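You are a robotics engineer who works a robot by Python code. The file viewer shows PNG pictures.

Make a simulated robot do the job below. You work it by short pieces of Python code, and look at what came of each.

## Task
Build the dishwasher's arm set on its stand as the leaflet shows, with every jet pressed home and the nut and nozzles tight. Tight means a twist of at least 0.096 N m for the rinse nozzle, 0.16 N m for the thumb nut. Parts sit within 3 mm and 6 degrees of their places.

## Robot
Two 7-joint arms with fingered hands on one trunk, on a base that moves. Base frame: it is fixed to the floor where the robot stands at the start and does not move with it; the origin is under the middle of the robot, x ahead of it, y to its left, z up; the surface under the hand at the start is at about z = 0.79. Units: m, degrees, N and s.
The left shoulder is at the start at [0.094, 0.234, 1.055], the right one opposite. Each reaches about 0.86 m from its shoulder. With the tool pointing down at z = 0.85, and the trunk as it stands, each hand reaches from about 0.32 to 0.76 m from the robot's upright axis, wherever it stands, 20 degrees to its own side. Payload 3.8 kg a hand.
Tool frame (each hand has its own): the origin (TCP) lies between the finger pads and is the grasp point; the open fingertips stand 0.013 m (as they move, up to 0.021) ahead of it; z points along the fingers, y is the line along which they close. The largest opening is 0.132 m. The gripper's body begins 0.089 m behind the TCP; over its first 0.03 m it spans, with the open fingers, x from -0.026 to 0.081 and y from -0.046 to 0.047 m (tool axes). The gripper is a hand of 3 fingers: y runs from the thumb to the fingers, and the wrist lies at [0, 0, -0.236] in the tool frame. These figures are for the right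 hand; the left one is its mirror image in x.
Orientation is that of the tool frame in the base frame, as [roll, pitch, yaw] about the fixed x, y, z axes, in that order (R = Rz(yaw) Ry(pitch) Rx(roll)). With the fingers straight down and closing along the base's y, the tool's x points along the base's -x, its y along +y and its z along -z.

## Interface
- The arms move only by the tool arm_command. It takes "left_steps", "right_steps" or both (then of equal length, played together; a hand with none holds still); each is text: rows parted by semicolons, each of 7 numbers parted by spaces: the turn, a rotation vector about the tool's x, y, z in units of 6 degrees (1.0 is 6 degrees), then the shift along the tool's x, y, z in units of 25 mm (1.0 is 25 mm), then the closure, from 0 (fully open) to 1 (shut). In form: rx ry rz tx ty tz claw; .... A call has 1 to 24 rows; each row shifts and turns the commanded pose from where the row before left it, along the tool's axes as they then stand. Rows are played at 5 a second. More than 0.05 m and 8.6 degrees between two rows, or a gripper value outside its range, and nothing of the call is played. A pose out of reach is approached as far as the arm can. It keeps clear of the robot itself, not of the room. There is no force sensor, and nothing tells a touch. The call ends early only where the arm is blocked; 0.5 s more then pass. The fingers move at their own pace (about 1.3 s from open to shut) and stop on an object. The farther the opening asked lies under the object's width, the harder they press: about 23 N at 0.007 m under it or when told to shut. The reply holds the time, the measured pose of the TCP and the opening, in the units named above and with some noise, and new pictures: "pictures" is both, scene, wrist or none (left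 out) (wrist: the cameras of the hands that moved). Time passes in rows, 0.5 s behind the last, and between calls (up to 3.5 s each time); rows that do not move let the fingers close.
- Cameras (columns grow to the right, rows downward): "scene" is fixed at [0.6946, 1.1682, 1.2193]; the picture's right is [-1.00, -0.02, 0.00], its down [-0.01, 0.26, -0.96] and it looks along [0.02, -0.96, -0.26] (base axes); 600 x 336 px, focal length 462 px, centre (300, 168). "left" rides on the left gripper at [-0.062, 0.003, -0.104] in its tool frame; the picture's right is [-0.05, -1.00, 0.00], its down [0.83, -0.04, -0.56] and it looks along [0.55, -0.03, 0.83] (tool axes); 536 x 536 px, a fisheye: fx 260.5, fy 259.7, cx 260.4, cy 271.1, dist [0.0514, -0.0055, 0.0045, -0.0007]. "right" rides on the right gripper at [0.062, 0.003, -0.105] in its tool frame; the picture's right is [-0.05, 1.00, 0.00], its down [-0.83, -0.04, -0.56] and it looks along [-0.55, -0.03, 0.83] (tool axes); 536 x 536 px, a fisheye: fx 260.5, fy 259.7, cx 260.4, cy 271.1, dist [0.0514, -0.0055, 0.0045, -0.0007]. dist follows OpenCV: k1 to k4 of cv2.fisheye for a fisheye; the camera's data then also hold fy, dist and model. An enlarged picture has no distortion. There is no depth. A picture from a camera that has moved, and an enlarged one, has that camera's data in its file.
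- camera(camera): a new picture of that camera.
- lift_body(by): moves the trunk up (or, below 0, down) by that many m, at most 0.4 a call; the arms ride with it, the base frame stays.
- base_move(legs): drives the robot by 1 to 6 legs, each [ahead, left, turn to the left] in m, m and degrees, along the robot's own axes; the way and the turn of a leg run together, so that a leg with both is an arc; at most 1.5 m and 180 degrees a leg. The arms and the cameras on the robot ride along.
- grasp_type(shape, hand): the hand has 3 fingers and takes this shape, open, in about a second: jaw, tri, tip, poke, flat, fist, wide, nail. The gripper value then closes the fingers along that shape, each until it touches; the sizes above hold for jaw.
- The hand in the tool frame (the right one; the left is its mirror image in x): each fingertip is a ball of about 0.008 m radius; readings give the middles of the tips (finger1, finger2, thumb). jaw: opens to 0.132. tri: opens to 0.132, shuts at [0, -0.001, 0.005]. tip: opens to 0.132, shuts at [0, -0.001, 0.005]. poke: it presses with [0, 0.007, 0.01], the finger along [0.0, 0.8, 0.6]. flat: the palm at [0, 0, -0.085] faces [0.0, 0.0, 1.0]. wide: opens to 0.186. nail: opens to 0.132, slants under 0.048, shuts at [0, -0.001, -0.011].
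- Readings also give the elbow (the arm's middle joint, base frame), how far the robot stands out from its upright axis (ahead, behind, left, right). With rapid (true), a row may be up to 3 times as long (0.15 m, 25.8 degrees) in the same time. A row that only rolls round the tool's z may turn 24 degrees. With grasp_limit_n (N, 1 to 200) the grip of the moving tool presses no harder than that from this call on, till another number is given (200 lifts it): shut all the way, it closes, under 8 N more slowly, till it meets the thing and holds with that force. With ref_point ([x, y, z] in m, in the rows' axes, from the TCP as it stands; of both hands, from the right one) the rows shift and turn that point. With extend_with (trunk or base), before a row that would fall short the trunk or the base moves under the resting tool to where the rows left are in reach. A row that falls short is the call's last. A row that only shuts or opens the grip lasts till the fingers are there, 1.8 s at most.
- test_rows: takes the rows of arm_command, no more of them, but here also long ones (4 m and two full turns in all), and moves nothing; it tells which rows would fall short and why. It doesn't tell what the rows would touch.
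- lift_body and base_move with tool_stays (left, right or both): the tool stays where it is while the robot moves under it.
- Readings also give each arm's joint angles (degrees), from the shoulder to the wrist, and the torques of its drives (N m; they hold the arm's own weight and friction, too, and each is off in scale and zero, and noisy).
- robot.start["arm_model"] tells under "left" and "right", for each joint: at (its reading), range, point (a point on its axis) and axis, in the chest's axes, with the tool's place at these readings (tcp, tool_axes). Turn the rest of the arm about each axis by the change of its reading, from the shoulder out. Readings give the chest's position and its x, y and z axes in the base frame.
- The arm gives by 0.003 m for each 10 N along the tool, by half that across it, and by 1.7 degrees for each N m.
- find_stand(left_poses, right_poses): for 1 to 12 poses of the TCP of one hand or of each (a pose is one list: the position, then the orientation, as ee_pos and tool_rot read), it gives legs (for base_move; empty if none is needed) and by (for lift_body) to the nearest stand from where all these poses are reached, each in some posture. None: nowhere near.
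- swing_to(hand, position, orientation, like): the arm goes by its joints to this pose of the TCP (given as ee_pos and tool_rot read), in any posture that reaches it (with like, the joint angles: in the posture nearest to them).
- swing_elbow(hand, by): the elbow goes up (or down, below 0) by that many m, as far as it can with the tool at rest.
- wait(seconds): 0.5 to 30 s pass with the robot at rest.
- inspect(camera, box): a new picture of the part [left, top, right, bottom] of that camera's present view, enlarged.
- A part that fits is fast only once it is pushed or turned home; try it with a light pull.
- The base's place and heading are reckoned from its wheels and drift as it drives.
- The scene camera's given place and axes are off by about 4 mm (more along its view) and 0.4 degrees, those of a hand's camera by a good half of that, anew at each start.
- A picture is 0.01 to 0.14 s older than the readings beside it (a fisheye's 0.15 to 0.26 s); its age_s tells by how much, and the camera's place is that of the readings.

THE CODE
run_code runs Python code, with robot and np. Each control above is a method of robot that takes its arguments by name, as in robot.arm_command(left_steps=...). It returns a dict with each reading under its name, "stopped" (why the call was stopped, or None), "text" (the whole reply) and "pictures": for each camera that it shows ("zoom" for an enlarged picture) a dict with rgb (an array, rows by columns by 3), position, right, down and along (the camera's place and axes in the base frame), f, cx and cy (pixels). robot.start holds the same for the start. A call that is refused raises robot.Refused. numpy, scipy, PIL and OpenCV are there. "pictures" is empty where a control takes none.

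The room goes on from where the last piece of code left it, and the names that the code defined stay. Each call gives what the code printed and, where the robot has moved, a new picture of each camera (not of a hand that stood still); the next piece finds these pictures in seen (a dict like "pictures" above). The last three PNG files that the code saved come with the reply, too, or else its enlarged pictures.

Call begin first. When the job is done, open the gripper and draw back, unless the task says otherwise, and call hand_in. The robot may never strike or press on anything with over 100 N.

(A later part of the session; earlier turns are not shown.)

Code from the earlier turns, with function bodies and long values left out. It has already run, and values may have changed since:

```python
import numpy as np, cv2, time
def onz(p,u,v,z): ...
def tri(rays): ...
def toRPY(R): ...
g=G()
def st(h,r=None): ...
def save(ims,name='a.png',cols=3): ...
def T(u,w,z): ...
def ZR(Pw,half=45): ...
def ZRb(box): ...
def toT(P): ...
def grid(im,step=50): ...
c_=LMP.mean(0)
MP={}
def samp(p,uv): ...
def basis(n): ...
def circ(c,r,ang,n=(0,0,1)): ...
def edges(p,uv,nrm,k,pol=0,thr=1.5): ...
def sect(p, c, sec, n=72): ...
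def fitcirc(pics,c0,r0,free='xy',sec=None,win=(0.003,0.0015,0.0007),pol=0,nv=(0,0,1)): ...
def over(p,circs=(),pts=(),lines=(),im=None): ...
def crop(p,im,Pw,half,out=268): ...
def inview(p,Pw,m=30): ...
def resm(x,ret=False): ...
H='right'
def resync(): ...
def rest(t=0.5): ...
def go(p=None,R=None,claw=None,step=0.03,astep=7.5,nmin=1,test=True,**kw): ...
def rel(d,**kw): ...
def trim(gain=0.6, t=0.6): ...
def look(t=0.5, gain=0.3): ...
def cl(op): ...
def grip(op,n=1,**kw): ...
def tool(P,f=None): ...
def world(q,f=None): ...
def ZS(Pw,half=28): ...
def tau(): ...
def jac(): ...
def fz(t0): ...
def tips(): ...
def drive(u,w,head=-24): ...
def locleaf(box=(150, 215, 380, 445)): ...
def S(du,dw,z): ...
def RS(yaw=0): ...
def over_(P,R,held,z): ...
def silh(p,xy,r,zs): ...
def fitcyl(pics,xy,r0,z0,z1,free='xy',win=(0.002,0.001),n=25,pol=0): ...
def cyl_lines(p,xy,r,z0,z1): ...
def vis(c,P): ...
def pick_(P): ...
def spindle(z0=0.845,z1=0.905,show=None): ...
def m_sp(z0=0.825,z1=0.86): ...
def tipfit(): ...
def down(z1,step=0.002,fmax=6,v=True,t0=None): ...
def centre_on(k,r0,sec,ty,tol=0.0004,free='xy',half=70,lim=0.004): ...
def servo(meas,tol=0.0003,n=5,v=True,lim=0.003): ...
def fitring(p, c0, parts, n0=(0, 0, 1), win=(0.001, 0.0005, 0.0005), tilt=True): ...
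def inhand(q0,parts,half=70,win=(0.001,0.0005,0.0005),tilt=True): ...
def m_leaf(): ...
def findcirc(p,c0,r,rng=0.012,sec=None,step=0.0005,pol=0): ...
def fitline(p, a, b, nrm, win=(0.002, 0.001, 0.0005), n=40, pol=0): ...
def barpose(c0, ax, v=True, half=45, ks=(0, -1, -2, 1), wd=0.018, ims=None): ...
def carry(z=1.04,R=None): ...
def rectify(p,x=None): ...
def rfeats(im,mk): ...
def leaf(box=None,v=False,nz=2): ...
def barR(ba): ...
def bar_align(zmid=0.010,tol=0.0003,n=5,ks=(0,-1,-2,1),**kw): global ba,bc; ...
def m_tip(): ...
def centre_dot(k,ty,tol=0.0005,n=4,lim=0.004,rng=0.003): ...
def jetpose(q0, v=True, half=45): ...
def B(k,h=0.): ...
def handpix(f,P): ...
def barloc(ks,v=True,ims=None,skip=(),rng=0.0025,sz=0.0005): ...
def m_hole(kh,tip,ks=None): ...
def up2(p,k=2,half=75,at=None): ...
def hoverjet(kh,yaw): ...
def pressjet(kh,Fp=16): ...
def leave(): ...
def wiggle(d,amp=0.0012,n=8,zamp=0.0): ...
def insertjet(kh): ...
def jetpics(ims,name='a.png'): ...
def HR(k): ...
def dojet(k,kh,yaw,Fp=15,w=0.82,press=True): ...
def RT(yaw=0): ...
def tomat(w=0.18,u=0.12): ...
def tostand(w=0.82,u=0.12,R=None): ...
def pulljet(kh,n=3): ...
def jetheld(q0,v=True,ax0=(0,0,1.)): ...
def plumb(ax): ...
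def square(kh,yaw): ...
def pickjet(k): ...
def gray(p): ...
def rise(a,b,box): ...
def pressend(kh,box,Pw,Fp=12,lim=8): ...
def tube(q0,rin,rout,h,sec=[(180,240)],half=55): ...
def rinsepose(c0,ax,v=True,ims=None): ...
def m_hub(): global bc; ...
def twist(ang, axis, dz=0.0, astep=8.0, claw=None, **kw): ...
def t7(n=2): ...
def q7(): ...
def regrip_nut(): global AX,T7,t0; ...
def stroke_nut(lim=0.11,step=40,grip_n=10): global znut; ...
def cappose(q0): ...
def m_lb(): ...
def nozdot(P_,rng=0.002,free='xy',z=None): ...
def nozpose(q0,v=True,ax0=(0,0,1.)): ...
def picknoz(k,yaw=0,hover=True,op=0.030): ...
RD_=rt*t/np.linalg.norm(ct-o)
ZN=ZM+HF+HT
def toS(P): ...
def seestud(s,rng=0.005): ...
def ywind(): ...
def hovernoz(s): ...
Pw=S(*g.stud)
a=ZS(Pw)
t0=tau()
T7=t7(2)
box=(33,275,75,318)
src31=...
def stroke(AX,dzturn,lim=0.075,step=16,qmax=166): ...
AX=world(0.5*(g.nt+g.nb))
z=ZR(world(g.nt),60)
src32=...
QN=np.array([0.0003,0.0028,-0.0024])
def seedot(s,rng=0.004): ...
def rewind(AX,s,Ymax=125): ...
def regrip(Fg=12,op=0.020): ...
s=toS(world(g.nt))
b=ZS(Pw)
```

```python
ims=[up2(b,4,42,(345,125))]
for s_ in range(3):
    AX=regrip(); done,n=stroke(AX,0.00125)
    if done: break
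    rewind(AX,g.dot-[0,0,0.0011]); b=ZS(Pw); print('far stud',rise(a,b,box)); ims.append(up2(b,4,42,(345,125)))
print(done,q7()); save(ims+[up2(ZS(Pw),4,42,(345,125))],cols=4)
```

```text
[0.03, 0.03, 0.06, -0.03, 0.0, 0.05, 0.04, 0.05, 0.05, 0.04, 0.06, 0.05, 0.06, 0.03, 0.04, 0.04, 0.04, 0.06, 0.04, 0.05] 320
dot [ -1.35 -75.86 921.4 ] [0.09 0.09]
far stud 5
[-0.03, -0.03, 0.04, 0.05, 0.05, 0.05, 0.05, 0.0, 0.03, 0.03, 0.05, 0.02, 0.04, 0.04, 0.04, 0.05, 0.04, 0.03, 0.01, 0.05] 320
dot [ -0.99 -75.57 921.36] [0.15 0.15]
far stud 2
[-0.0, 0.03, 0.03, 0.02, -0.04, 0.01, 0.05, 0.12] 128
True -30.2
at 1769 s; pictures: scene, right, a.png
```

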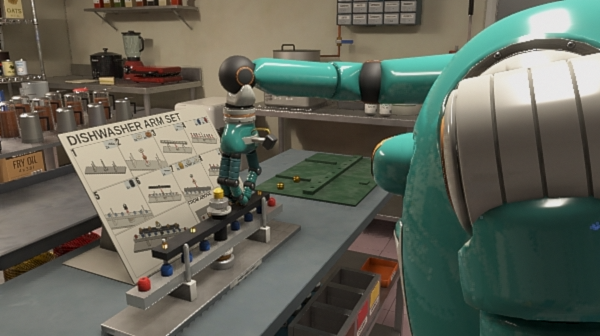

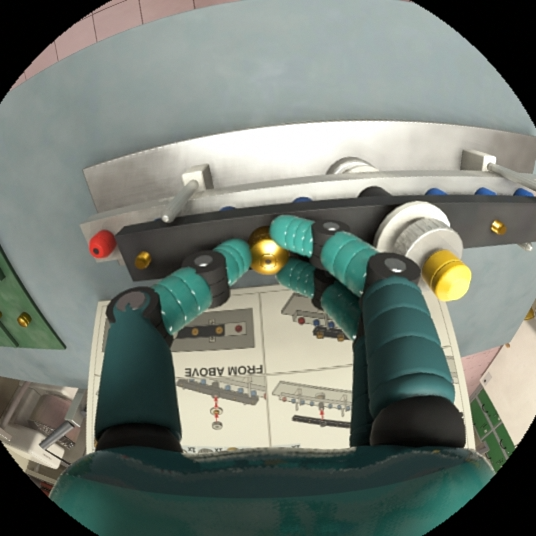

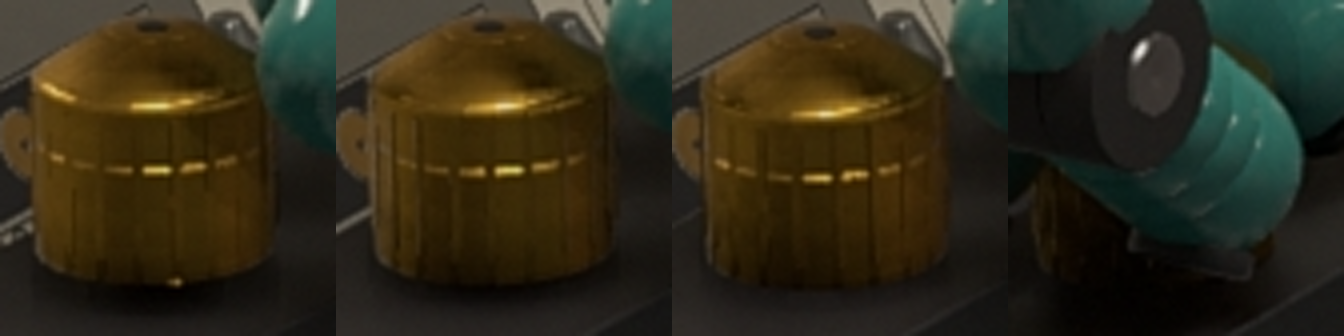

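```python
src33=r'''
def tighten(AX,target=0.18,step=3):
    grip(0.0,grasp_limit_n=200); rest(); out=[round(t7(2)-g.T7,3)]; look(0,0.0001); a=ZRb([215,200,320,305])
    for i in range(20):
        if q7()+step>169: print(out,'wrist at its end'); return False,a,a
        twist(-step,AX); t=t7(2)-g.T7; out.append(round(t,3))
        if t>target: break
    print('tighten',out); look(0,0.0001); return t>target,a,ZRb([215,200,320,305])
def letgo():
    grip(0.019,grasp_limit_n=200); rel([0,0,0.008],step=0.004); grip(0.026); print('free torque',round(t7(2)-g.T7,3)); go([g.cp[0],g.cp[1],0.99],step=0.012)
'''
exec(src33); open('/workdir/lib33.py','w').write(src33)
ok,i1,i2=tighten(AX); letgo(); save([i1,i2,ZS(Pw)])
```

```text
tighten [0.093, 0.123, 0.13, 0.14, 0.167, 0.157, 0.183]
free torque 0.003
at 1786 s; pictures: scene, right, a.png
```

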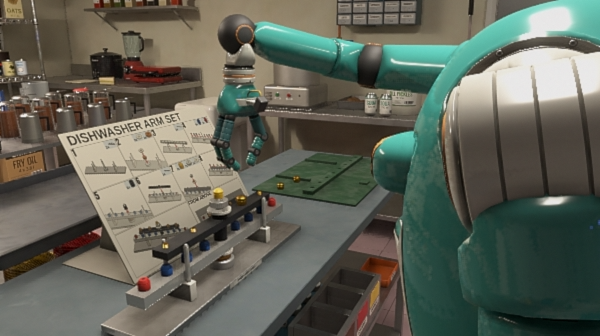

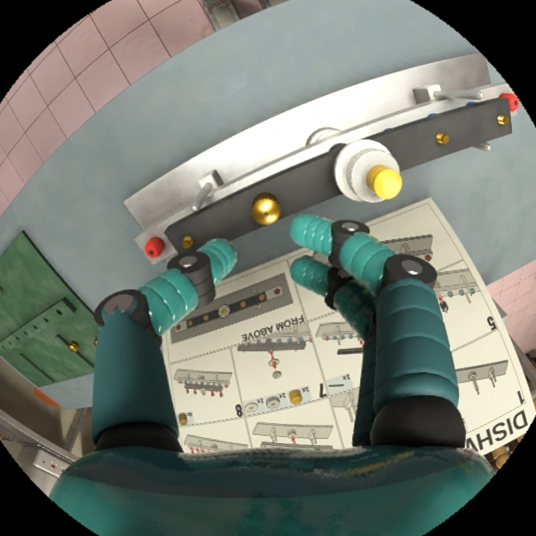

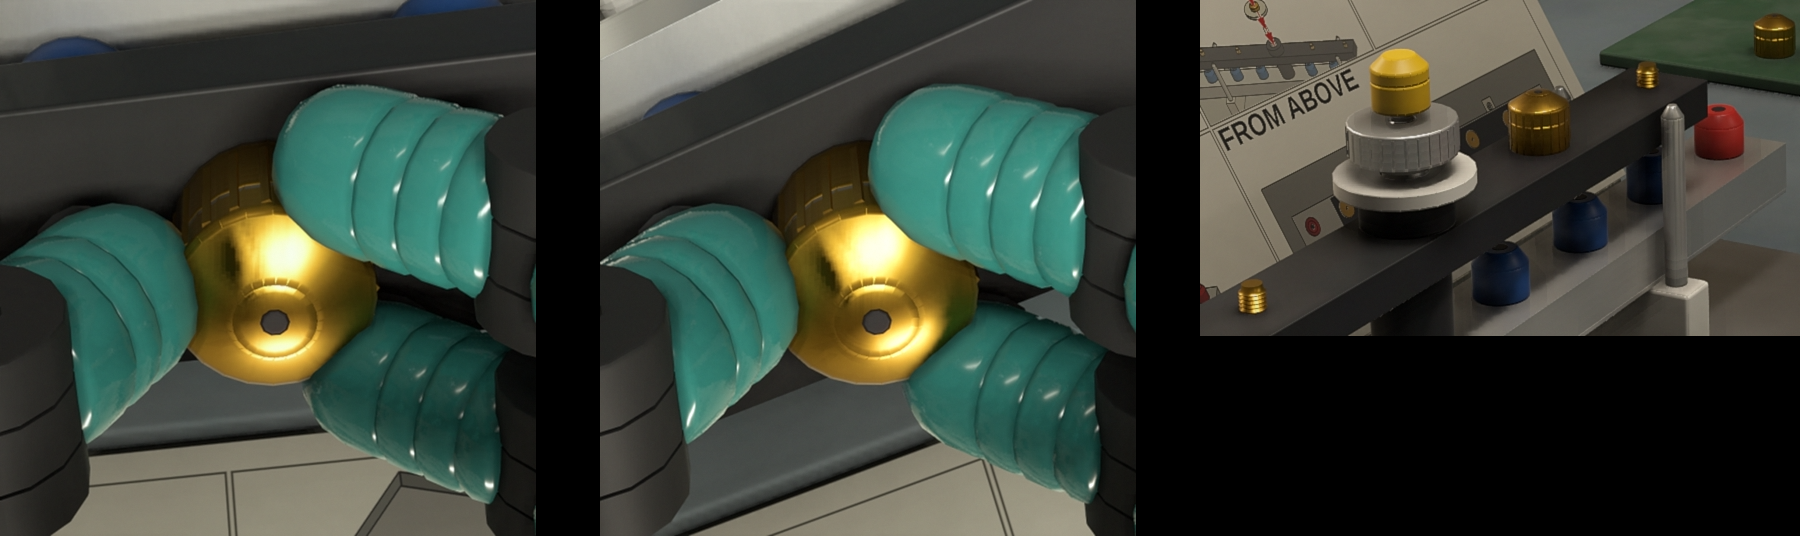

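```python
tomat(0.36,0.16); g.moff=g.moff+T(0.001,-0.008,0); b=picknoz('n4',0); c_=g.him
tostand(0.86,R=RT(0)); ims=hovernoz((0.0008,0.075,0.910)); st(H)
Pw=S(*g.stud); a=ZS(Pw); save(ims,'a.png'); save([c_,grid(a)],'b.png')
```

```text
found [ 3.9 18.7  0. ] (0.084, 1.0, 60)
Traceback (most recent call last):
  File "code115", line 1, in <module>
    tomat(0.36,0.16); g.moff=g.moff+T(0.001,-0.008,0); b=picknoz('n4',0); c_=g.him
                                                         ~~~~~~~^^^^^^^^
RuntimeError: nozzle not found
at 1798 s; pictures: scene, right, left, a.png
```

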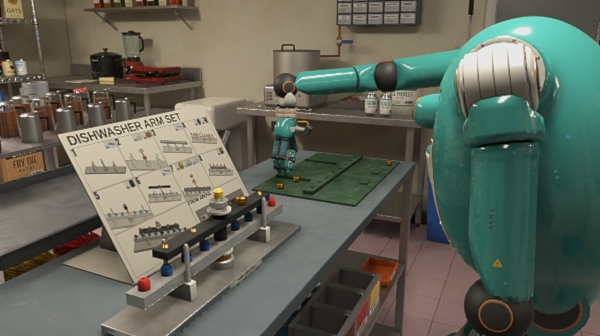

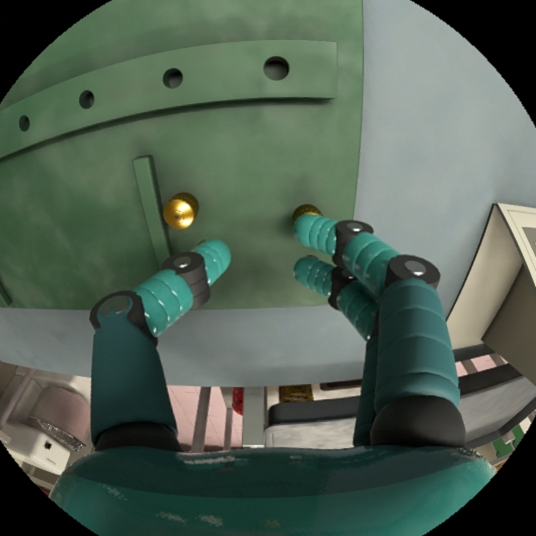

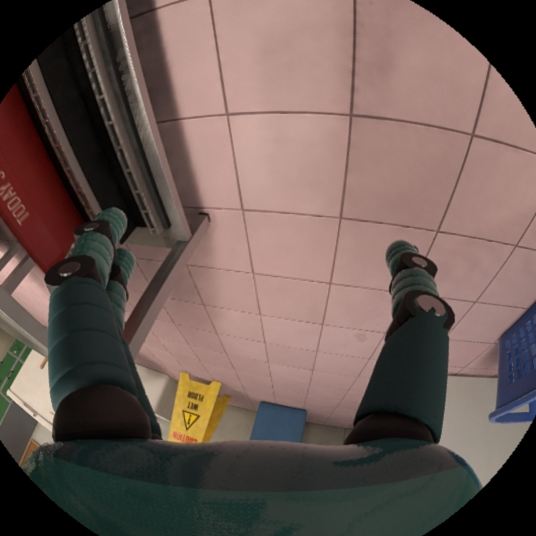

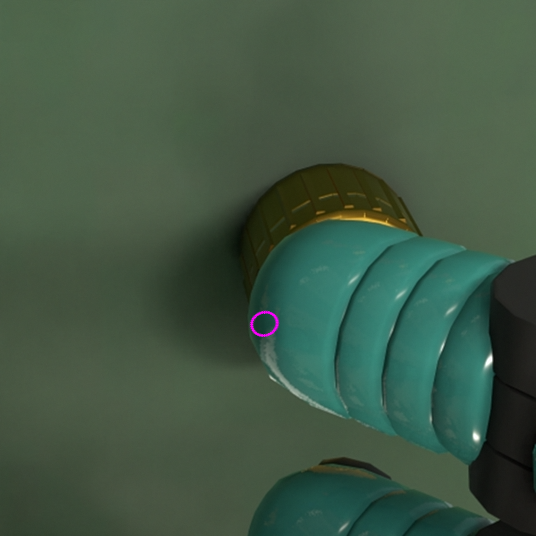

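```python
f=g.full; p3=onz(f,179,216,ZN); c3,q=nozdot(p3,0.004); print('n3',toT(c3),q)
for uv in ((148,158),(158,210),(167,250)): print('rail edge',toT(onz(f,*uv,0.8055)-c3)*1000)
p4=onz(f,311,228,ZN); print(toT(p4-c3)); MP['n4'][2]=ZN; g.moff=(p4-MP['n4'])*[1,1,0]
go(over_(p4,g.cR,np.array([0,0.003,0]),0.856),step=0.008); look()
b=picknoz('n4',0,hover=False); c_=g.him; MP['n3']=c3-g.moff
tostand(0.86,R=RT(0)); ims=hovernoz((0.0008,0.075,0.910)); st(H)
Pw=S(*g.stud); a=ZS(Pw); save(ims,'a.png'); save([c_,grid(a)],'b.png')
```

```text
n3 [0.7595 0.1736 0.8177] (0.023, 1.0, 72)
rail edge [-35.4308 -17.5636 -12.1708]
rail edge [ -0.9171 -16.446  -12.1708]
rail edge [ 29.2725 -15.5472 -12.1708]
[0.0081 0.081  0.    ]
found [ 1.8 -0.2  0. ] (0.016, 1.0, 72)
  off [0.13 1.05]  off [ 0.66 -0.32]  off [-0.24  0.12]
  off [-0.56 -0.02]
rim 1.6 1.8 (0.026, 0.98, 41); 
dot [-1.83  2.49 -2.37] tilt [ 0.2 -0.1] (0.021, 1.0, 72) (0.03, 1.0, 14)
opening 0.0092
dot [-2.27  2.5  -2.37] tilt [0.1 0.3] (0.016, 1.0, 72) (0.031, 0.93, 14)
leaflet [-0.18 32.17  0.01] 3.09 inliers 889 of 1004
 stud [  1.16  74.63 910.  ] 3.01 (0.026, 0.97, 71)
 stud [  1.37  74.46 910.  ] 3.01 (0.015, 1.0, 72)
stud top [  1.28  74.58 909.61] [0.03 0.03]
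dot [-2.45  2.2  -2.37] tilt [0.3 1.4] (0.017, 1.0, 72) (0.019, 1.0, 14)
  off [-0.23 -0.75]
  off [-0.52 -0.86]  off [-0.54 -0.84]  off [0.07 0.08]
right [0.898, 0.4766, 0.9287] [-178.5, 0.5, -76.3] open 0.0091 q [91.0, 48.6, -66.0, 89.8, 87.0, -91.0, -154.8] tau [16.63, 4.85, 7.25, 0.29, 0.02, -0.09, 0.0]
at 1838 s; pictures: scene, right, left, a.png, b.png
```

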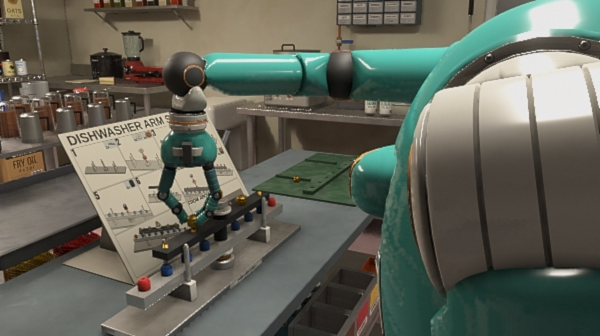

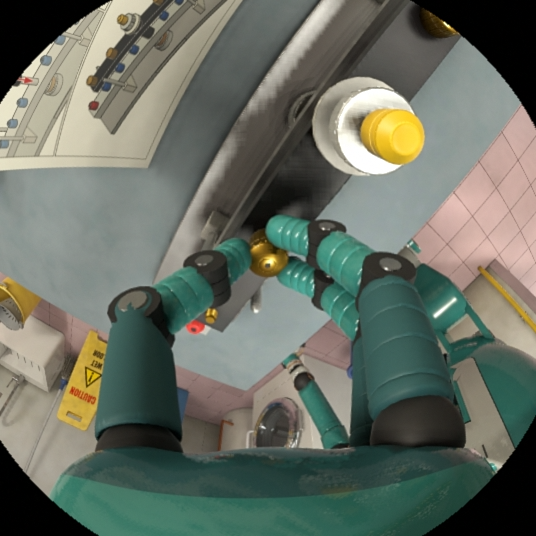

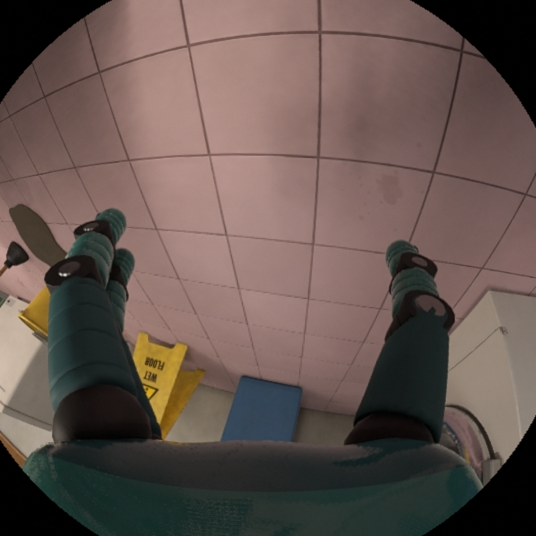

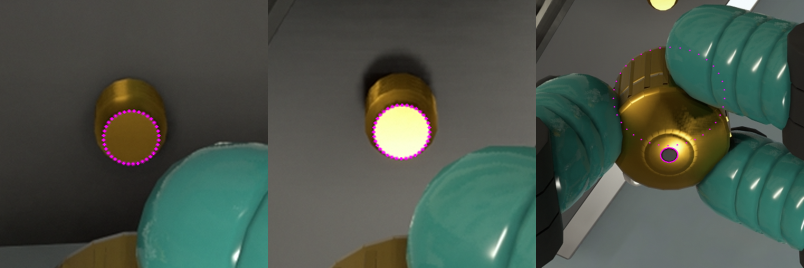

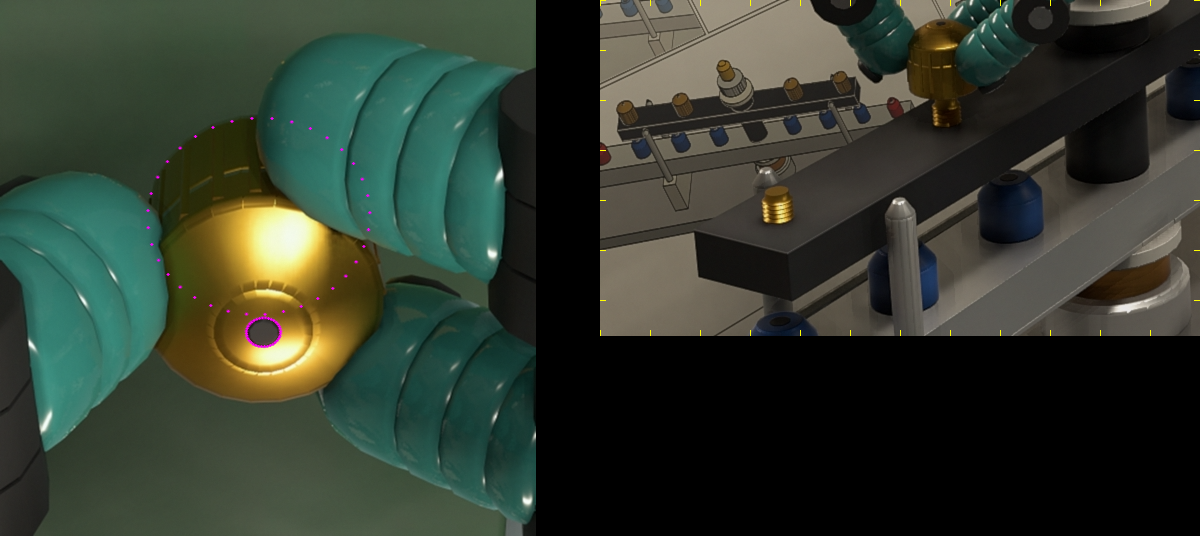

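```python
import glob, os
fs=sorted(glob.glob('/workdir/lib*.py'), key=lambda s:int(''.join(c for c in os.path.basename(s) if c.isdigit()) or 0))
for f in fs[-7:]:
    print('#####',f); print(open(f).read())
```

```text
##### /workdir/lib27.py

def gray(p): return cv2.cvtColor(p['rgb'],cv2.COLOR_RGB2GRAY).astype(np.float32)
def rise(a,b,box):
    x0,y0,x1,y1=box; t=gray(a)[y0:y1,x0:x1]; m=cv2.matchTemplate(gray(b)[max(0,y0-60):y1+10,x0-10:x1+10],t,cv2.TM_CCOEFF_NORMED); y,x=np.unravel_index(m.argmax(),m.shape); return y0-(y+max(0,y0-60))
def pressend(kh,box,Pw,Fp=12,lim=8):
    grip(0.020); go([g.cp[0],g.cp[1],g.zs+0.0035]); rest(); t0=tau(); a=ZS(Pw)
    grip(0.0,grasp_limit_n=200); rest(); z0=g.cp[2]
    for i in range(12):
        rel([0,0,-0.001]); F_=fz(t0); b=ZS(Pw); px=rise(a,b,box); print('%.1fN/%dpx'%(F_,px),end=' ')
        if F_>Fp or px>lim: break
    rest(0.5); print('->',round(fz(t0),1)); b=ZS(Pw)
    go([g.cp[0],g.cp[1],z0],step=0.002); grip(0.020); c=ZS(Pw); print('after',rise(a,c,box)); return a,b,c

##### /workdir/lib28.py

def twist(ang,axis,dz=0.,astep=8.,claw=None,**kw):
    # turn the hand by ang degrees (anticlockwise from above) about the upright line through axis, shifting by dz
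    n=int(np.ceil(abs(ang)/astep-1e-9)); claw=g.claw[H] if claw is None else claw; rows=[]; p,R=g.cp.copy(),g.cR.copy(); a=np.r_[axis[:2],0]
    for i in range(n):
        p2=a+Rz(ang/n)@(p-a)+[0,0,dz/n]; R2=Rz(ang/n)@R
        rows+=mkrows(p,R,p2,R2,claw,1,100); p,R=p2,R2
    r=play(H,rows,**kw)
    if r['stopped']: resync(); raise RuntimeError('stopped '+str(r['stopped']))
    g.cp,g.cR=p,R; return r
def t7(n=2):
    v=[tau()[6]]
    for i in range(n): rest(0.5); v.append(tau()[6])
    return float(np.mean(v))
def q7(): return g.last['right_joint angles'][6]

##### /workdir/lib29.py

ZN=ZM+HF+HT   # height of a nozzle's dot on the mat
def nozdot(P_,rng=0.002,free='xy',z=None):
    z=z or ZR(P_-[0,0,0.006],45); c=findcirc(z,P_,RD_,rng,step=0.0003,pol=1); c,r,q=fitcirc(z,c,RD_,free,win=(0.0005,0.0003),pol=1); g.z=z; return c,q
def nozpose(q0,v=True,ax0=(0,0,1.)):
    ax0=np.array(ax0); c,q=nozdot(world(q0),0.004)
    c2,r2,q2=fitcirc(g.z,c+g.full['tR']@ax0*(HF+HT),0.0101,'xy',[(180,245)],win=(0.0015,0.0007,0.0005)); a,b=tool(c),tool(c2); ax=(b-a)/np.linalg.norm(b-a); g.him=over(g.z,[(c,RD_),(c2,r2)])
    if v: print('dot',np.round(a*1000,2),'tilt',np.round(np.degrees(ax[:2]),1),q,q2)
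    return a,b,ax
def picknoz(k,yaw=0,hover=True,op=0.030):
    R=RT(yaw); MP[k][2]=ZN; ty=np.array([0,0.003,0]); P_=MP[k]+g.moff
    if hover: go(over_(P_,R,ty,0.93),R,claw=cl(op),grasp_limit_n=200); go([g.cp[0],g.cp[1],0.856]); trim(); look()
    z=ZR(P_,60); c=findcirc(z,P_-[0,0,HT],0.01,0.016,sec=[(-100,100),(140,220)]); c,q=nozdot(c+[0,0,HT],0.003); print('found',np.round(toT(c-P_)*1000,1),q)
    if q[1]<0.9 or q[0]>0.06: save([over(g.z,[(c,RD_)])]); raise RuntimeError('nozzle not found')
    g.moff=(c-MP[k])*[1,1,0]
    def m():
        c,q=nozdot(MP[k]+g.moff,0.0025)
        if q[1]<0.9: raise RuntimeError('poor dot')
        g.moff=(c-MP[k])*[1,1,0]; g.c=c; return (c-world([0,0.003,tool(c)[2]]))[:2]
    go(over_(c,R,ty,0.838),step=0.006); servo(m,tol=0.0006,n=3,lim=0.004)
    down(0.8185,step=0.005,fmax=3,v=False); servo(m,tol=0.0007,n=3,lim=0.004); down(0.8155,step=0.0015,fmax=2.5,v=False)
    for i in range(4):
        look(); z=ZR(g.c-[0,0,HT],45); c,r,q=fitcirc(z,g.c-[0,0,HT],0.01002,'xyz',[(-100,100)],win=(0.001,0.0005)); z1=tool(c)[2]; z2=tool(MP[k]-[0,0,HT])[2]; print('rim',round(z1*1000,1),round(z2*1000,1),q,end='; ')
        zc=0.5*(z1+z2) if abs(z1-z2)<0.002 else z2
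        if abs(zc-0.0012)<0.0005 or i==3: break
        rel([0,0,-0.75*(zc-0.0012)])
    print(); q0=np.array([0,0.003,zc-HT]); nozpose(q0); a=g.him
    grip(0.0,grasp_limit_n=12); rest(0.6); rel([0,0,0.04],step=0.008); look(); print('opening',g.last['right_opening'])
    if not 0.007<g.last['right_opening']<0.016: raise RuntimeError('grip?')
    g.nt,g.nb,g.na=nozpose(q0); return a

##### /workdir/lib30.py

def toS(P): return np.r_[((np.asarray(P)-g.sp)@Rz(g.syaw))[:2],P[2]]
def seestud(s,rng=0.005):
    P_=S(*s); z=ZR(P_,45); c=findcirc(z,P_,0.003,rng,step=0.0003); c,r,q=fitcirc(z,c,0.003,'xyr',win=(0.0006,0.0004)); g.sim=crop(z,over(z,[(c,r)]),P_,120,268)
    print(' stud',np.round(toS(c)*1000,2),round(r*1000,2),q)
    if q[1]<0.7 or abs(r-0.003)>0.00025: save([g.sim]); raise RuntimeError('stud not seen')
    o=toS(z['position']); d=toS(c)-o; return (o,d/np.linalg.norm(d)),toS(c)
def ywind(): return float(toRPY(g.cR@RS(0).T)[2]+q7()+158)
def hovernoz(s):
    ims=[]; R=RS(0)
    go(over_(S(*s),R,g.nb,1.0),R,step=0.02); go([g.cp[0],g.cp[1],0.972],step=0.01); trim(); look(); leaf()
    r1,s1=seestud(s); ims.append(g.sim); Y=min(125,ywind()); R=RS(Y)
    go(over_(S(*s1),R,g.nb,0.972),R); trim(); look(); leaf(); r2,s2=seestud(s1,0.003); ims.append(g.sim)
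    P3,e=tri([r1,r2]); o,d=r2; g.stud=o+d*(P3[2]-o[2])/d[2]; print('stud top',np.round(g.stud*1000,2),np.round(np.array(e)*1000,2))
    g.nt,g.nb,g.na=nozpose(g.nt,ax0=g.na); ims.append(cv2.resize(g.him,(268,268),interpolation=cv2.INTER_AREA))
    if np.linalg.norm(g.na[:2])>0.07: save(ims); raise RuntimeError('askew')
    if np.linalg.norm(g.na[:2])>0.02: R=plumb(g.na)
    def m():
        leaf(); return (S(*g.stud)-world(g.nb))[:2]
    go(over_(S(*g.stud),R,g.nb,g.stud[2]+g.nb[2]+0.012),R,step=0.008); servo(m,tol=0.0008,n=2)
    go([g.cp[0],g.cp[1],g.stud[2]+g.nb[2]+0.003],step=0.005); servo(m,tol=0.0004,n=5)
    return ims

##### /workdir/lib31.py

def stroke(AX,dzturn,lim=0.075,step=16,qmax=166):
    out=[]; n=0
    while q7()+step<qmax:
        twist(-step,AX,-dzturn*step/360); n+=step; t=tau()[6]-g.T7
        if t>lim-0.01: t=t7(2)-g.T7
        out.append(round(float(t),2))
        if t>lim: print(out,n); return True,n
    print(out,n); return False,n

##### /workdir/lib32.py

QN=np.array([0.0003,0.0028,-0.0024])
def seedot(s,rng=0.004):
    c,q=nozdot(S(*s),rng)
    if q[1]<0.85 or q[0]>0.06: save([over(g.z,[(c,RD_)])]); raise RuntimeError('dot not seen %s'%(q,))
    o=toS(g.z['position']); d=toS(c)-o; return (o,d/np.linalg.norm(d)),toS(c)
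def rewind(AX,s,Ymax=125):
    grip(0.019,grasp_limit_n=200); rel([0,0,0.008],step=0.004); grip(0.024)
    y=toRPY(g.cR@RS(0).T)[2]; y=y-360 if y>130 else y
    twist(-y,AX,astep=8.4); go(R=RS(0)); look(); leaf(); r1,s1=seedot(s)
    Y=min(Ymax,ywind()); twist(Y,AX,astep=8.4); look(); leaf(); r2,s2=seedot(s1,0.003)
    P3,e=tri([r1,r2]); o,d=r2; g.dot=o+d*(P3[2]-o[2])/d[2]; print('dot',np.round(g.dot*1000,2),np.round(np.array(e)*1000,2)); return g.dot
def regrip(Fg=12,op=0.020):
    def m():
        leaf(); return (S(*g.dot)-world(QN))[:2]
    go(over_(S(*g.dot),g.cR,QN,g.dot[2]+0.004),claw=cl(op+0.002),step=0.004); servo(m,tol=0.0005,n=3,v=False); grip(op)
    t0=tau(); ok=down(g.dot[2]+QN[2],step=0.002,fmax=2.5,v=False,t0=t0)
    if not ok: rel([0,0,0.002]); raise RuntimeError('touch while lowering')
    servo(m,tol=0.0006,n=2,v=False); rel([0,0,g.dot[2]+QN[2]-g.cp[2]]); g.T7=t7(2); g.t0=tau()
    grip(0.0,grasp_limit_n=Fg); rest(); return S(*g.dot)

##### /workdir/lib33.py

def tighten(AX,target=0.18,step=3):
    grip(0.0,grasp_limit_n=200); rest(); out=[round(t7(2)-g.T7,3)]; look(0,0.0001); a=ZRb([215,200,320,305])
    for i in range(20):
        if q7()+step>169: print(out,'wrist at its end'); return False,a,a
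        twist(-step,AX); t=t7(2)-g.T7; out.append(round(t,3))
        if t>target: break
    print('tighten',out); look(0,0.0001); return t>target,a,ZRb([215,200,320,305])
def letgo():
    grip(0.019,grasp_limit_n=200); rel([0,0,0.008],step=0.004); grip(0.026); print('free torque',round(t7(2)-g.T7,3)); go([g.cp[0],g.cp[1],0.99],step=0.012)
at 1838 s; pictures: none, as the robot has not moved
```

```python
import re
src=''
for f in fs: src+=open(f).read()+'\n'
def show(name):
    ms=list(re.finditer(r'^def %s\(.*?(?=^\S)'%name,src+'\nX',re.S|re.M))
    print(ms[-1].group(0) if ms else 'no src '+name)
for n in ['go','rel','rest','trim','look','leaf','grip','down','servo','fz','over_','ZR','ZS','save','leave','carry','tomat','tostand','plumb','onz','barloc','ZRb']:
    show(n)
print(g.cp,g.cR,q7(),MP,g.moff)
```

```text
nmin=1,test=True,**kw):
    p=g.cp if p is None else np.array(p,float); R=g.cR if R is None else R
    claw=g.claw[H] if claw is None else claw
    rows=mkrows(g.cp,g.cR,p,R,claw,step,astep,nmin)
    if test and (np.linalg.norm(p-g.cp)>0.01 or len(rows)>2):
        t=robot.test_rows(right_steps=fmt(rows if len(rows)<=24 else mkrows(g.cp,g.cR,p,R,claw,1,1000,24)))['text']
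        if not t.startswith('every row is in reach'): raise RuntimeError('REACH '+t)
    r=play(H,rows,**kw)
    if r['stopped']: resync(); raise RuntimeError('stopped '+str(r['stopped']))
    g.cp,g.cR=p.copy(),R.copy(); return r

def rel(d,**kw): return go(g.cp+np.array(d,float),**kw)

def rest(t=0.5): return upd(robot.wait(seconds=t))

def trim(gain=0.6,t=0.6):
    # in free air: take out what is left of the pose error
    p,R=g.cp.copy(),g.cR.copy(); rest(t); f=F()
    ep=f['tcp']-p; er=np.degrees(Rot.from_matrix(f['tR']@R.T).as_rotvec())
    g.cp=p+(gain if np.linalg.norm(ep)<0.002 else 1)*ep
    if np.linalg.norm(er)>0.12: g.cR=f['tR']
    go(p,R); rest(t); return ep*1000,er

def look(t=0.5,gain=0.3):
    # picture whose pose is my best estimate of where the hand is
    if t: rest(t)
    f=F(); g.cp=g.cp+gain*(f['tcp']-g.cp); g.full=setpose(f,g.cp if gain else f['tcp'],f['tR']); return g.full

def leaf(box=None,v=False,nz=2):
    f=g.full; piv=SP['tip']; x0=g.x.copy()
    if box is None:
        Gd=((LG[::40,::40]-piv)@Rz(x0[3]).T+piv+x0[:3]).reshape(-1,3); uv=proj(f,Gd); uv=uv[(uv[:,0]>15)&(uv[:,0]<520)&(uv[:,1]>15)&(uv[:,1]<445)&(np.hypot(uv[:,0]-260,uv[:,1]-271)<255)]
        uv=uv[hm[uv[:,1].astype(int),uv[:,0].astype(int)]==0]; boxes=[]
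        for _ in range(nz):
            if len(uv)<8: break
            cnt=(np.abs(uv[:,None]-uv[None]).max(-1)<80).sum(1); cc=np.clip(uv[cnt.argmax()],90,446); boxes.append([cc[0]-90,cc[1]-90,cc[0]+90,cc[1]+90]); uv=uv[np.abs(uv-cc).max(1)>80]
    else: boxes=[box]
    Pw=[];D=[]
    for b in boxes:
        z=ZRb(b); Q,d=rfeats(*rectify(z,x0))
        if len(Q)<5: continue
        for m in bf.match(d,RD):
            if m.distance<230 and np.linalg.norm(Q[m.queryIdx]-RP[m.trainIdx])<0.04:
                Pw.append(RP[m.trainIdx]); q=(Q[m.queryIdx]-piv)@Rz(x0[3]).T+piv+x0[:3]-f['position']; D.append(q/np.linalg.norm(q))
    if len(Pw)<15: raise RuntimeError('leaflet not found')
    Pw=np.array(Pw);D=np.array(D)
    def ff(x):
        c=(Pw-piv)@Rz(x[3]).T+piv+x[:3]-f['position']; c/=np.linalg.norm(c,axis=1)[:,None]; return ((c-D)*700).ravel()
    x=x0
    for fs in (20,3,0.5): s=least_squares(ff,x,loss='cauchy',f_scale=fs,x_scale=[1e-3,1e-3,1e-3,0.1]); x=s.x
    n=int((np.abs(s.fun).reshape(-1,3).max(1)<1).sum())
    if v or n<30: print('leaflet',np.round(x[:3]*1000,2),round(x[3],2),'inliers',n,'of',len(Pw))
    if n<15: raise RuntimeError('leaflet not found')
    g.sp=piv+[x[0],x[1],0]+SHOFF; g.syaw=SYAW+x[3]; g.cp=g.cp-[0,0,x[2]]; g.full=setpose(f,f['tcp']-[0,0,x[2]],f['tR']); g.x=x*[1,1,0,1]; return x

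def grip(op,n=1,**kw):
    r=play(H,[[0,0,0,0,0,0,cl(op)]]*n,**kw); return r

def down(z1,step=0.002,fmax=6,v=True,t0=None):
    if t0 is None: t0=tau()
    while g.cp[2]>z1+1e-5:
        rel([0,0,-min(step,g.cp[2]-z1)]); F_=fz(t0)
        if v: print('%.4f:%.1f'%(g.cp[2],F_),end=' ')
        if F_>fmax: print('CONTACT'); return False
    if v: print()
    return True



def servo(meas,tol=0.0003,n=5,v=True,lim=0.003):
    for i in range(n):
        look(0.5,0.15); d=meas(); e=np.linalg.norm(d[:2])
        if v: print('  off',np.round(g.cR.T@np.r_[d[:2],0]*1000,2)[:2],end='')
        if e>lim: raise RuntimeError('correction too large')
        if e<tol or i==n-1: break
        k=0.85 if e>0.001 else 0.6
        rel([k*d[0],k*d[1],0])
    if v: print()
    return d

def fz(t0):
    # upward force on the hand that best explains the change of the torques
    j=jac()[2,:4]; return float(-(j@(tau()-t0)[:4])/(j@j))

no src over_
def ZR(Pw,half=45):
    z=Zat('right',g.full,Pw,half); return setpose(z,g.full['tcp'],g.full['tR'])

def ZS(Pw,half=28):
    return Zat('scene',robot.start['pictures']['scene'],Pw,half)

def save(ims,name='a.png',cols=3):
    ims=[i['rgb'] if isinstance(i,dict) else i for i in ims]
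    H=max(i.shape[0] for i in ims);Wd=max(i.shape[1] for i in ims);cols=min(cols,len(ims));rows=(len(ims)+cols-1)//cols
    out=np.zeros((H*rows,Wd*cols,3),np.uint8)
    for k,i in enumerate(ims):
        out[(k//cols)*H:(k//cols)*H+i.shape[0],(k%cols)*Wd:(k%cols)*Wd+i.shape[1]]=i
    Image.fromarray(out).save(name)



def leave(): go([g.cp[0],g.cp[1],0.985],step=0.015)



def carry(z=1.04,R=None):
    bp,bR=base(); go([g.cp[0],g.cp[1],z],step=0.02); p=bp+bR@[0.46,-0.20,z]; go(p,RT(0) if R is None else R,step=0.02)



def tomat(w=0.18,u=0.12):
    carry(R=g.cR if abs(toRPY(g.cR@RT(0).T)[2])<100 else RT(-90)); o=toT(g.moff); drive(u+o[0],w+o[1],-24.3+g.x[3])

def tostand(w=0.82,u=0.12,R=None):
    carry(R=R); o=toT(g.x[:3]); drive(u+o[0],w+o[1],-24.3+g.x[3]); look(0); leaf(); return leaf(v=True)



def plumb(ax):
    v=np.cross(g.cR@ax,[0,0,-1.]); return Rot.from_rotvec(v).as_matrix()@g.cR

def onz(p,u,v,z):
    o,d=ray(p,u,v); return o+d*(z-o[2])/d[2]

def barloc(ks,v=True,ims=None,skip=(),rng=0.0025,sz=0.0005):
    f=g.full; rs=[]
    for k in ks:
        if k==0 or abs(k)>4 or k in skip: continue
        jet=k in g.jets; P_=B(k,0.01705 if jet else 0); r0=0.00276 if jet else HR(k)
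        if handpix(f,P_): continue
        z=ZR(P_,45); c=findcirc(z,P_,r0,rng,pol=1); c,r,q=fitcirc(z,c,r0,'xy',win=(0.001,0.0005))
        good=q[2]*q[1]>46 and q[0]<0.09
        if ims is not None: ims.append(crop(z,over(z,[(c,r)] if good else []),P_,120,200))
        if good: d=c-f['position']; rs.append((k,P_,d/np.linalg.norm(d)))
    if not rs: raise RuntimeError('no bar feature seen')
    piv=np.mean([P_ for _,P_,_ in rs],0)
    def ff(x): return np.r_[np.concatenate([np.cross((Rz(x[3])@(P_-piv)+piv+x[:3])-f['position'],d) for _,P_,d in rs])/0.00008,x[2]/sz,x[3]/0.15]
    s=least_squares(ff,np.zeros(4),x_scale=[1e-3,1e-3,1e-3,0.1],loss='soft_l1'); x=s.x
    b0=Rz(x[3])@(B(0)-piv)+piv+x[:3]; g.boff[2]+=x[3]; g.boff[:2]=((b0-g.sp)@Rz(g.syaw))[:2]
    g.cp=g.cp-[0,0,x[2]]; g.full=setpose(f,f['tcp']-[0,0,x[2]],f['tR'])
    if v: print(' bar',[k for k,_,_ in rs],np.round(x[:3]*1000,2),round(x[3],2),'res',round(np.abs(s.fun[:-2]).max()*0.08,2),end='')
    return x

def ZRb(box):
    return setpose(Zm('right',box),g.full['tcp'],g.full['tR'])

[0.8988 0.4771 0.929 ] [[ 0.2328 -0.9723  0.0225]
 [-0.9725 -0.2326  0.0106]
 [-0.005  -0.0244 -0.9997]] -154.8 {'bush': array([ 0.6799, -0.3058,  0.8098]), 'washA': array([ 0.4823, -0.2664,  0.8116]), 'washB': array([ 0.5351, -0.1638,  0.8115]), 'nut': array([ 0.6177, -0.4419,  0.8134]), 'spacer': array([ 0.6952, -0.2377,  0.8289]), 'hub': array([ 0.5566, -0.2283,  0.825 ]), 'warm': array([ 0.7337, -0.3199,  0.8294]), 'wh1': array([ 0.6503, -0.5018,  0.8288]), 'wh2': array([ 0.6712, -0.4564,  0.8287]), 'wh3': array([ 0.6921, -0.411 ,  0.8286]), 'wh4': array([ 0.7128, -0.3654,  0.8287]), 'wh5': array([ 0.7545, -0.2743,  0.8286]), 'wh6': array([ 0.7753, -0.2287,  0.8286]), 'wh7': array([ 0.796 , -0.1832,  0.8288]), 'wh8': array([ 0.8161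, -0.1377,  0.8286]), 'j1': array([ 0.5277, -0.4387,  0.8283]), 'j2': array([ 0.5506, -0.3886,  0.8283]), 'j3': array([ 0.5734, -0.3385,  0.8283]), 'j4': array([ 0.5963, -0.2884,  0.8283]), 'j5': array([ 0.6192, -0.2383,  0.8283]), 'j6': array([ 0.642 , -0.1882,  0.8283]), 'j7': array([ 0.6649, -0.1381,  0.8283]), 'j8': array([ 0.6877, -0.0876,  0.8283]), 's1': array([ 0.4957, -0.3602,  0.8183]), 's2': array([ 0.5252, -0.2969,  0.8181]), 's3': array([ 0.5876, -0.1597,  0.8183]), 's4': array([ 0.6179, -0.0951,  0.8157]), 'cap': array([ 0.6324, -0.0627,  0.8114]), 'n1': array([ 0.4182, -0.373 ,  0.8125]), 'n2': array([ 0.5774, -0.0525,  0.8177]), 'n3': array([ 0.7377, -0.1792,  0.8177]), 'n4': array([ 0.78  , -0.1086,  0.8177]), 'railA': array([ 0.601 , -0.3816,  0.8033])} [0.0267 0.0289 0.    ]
at 1838 s; pictures: none, as the robot has not moved
```

```python
rest(); Pw=S(*g.stud); a=ZS(Pw); t0=tau(); g.T7=t7(2)
for i in range(11):
    rel([0,0,-0.001]); F_=fz(t0); b=ZS(Pw); dd=(g.stud[2]+g.nb[2]-g.cp[2])*1000
    print('%.1fmm %.1fN %dpx'%(dd,F_,rise(a,b,(150,185,205,235))),end='; ')
    if F_>3 or dd>6.4: break
look(); save([a,b,ZR(world(g.nt),60)])
```

```text
-1.8mm 0.2N 0px; -0.8mm 0.9N 0px; 0.2mm -0.9N 0px; 1.2mm 0.8N 0px; 2.2mm 0.6N 1px; 3.2mm 0.1N 5px; 4.2mm 0.2N 9px; 5.2mm 1.0N 6px; 6.2mm 2.1N -7px; 7.2mm 2.1N -10px;
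at 1845 s; pictures: scene, right, a.png
```

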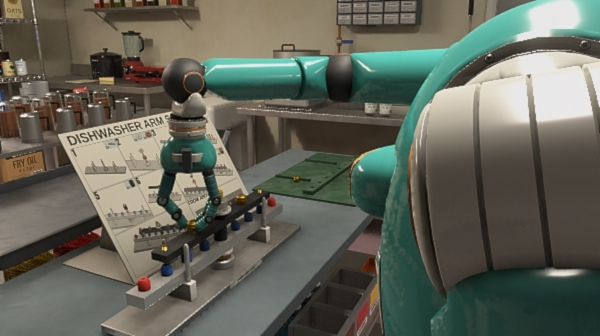

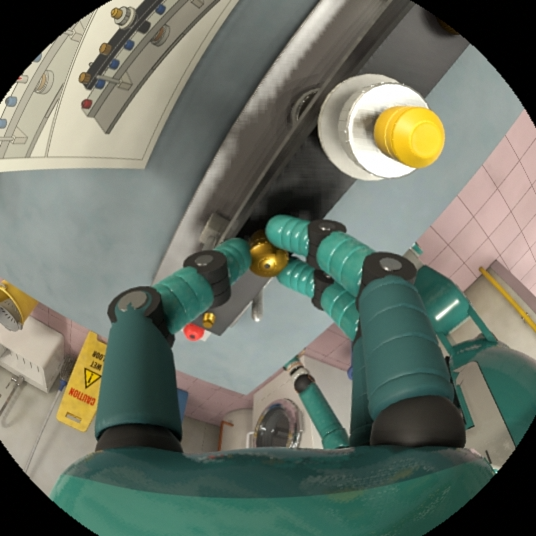

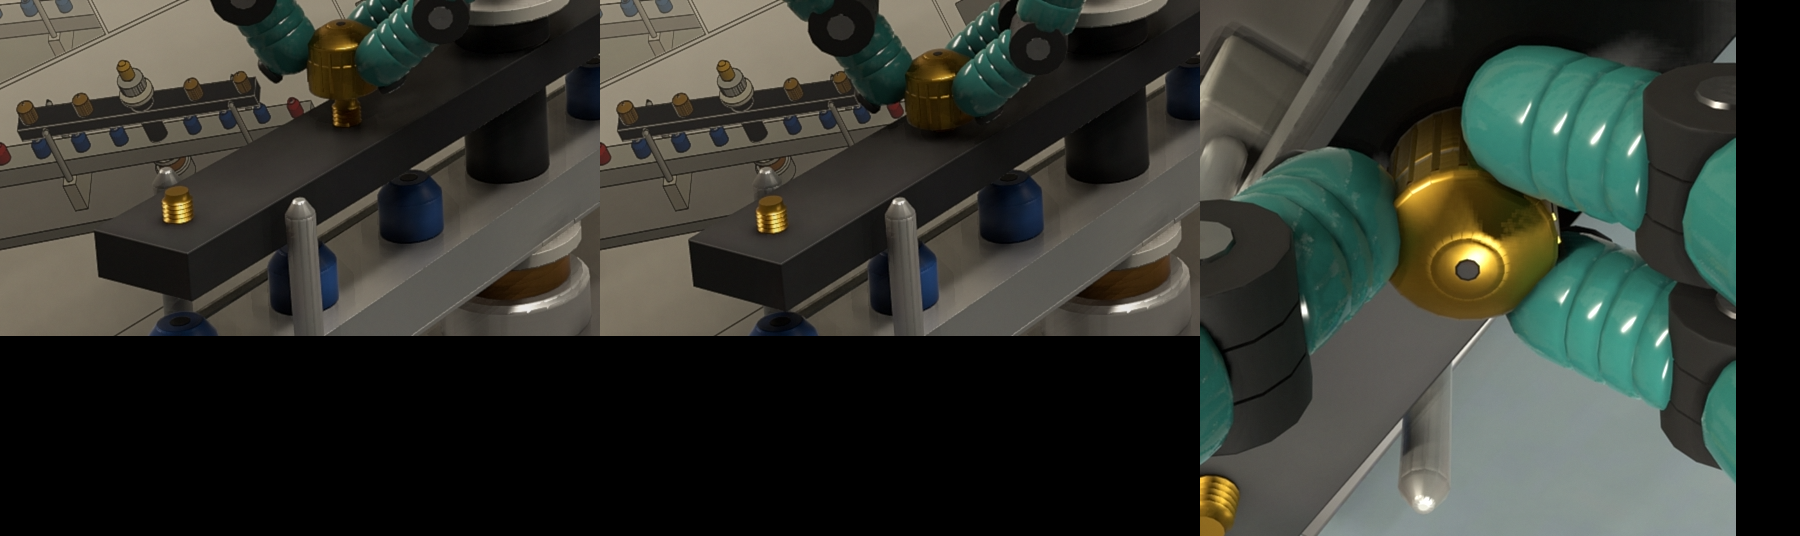

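```python
AX=world(0.5*(g.nt+g.nb)); print(toS(AX)*1000); done,n=stroke(AX,0.0); N=n; look(); b=ZS(Pw); print(done,N,q7(),fz(t0)); save([a,b,ZR(world(g.nt),60)])
```

```text
[  1.0937  75.03   911.7718]
[-0.04, -0.03, -0.04, 0.06, 0.03, 0.04, 0.01, 0.02, 0.03, 0.05, 0.05, 0.02, 0.02, -0.01, -0.01, 0.05, 0.06, 0.03, 0.04, 0.05] 320
False 320 164.6 1.0650134185983116
at 1862 s; pictures: scene, right, a.png
```

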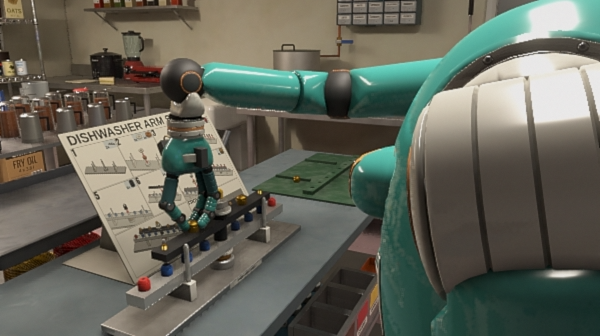

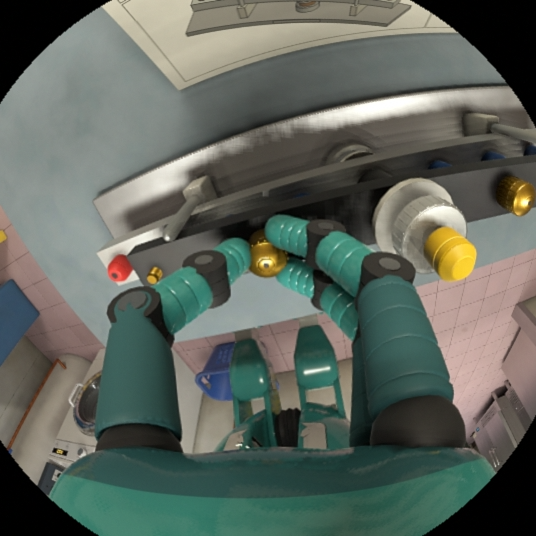

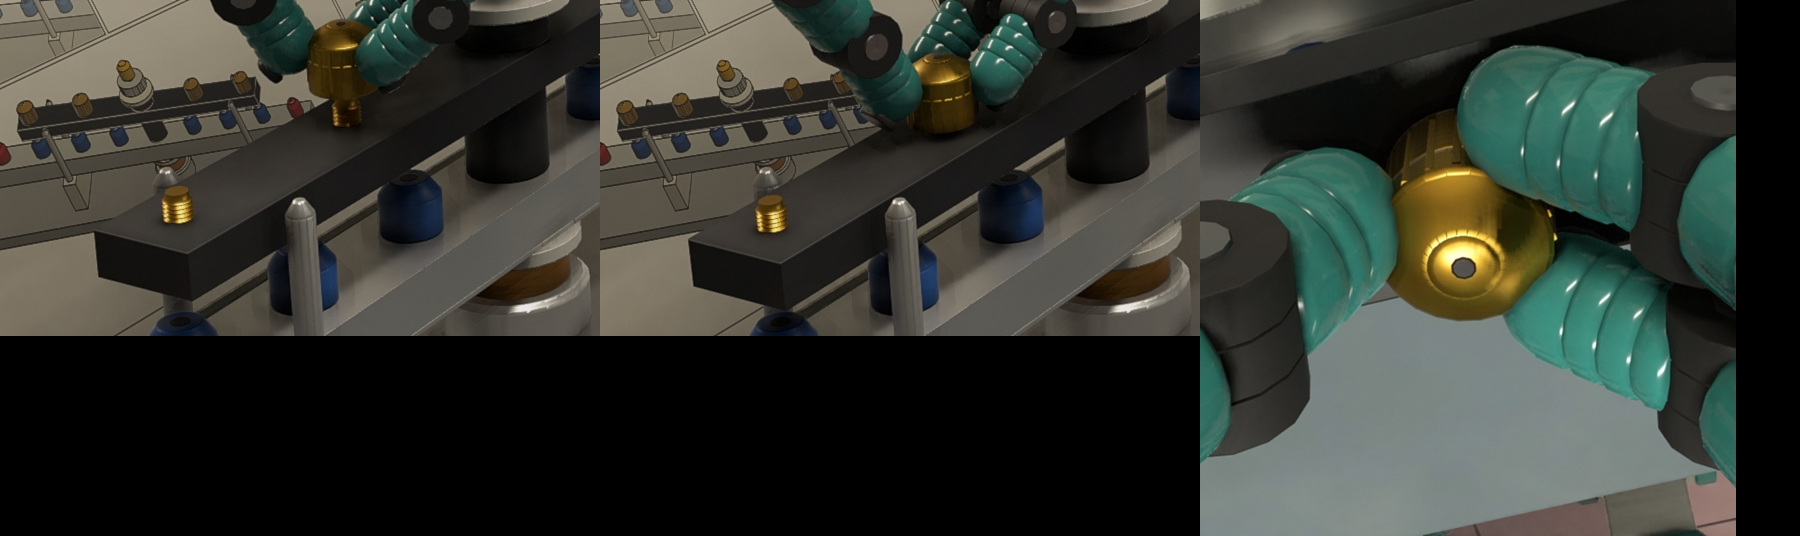

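```python
rewind(AX,toS(world(g.nt))); b=ZS(Pw)
AX=regrip(); done,n=stroke(AX,0.00125); N+=n; look(); print(done,N,q7()); save([b,ZS(Pw),ZR(world(QN),60)])
```

```text
dot [  1.33  74.87 923.49] [0.06 0.06]
[0.02, -0.02, 0.05, 0.03, 0.02, 0.03, 0.03, 0.04, -0.02, 0.03, 0.03, 0.04, 0.02, 0.06, 0.05, 0.06, 0.05, 0.05, -0.02, 0.04] 320
False 640 165.6
at 1901 s; pictures: scene, a.png
```

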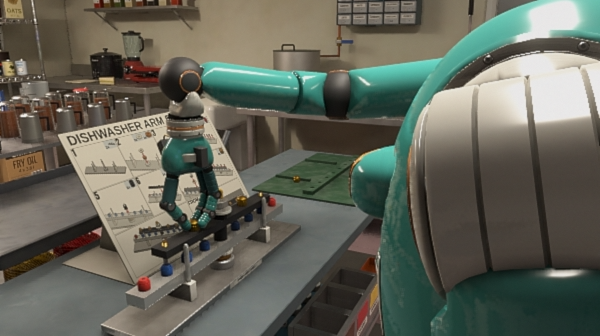

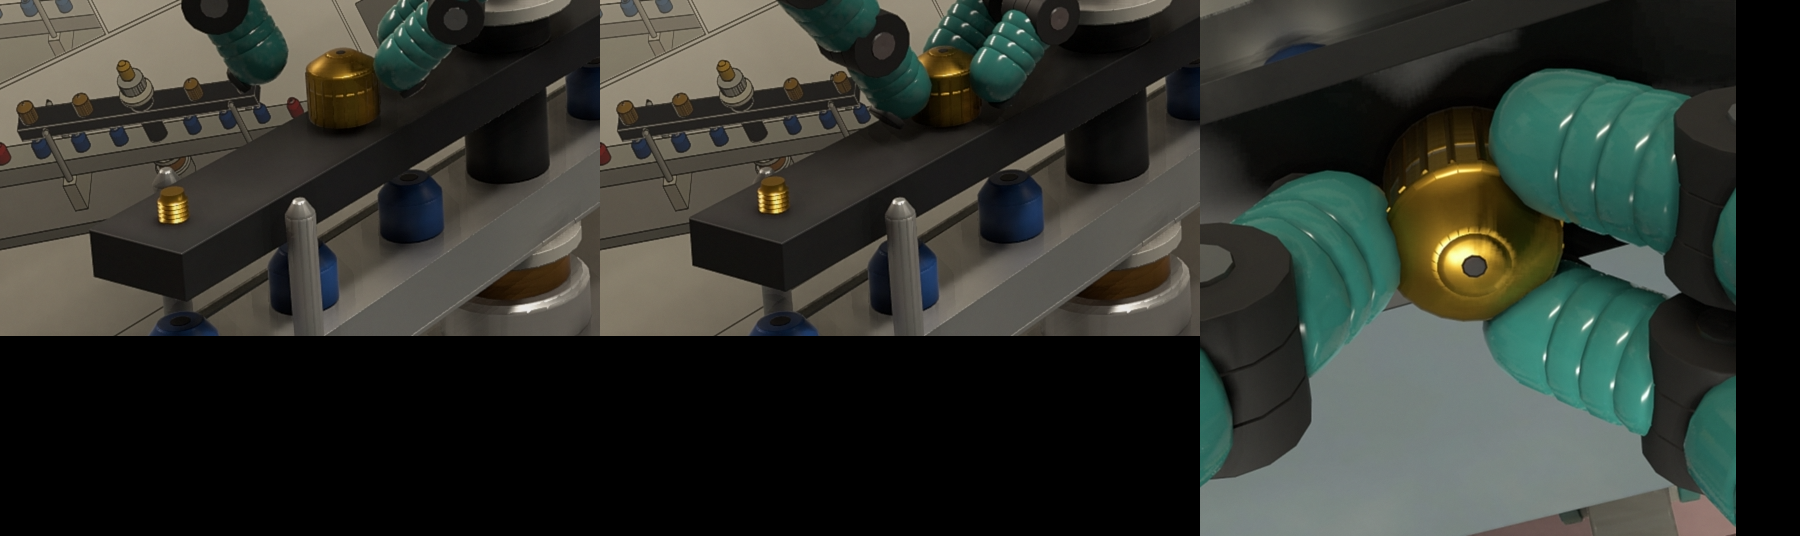

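```python
for i in range(2):
    rewind(AX,g.dot-[0,0,0.0011]); b=ZS(Pw)
    AX=regrip(); done,n=stroke(AX,0.00125); N+=n
    if done: break
look(); print(done,N,q7()); save([b,ZS(Pw),ZR(world(QN),60)])
```

```text
dot [  1.32  75.48 922.38] [0.06 0.06]
[-0.02, 0.04, -0.05, -0.04, 0.05, 0.05, 0.03, -0.04, 0.04, 0.01, 0.01, 0.01, 0.01, 0.02, -0.08, -0.04, -0.04, 0.03, -0.0, 0.03] 320
dot [  1.33  75.39 921.28] [0.01 0.01]
[0.04, 0.02, 0.05, -0.03, 0.05, 0.05, 0.05, 0.1] 128
True 1088 -26.6
at 1965 s; pictures: scene, right, a.png
```

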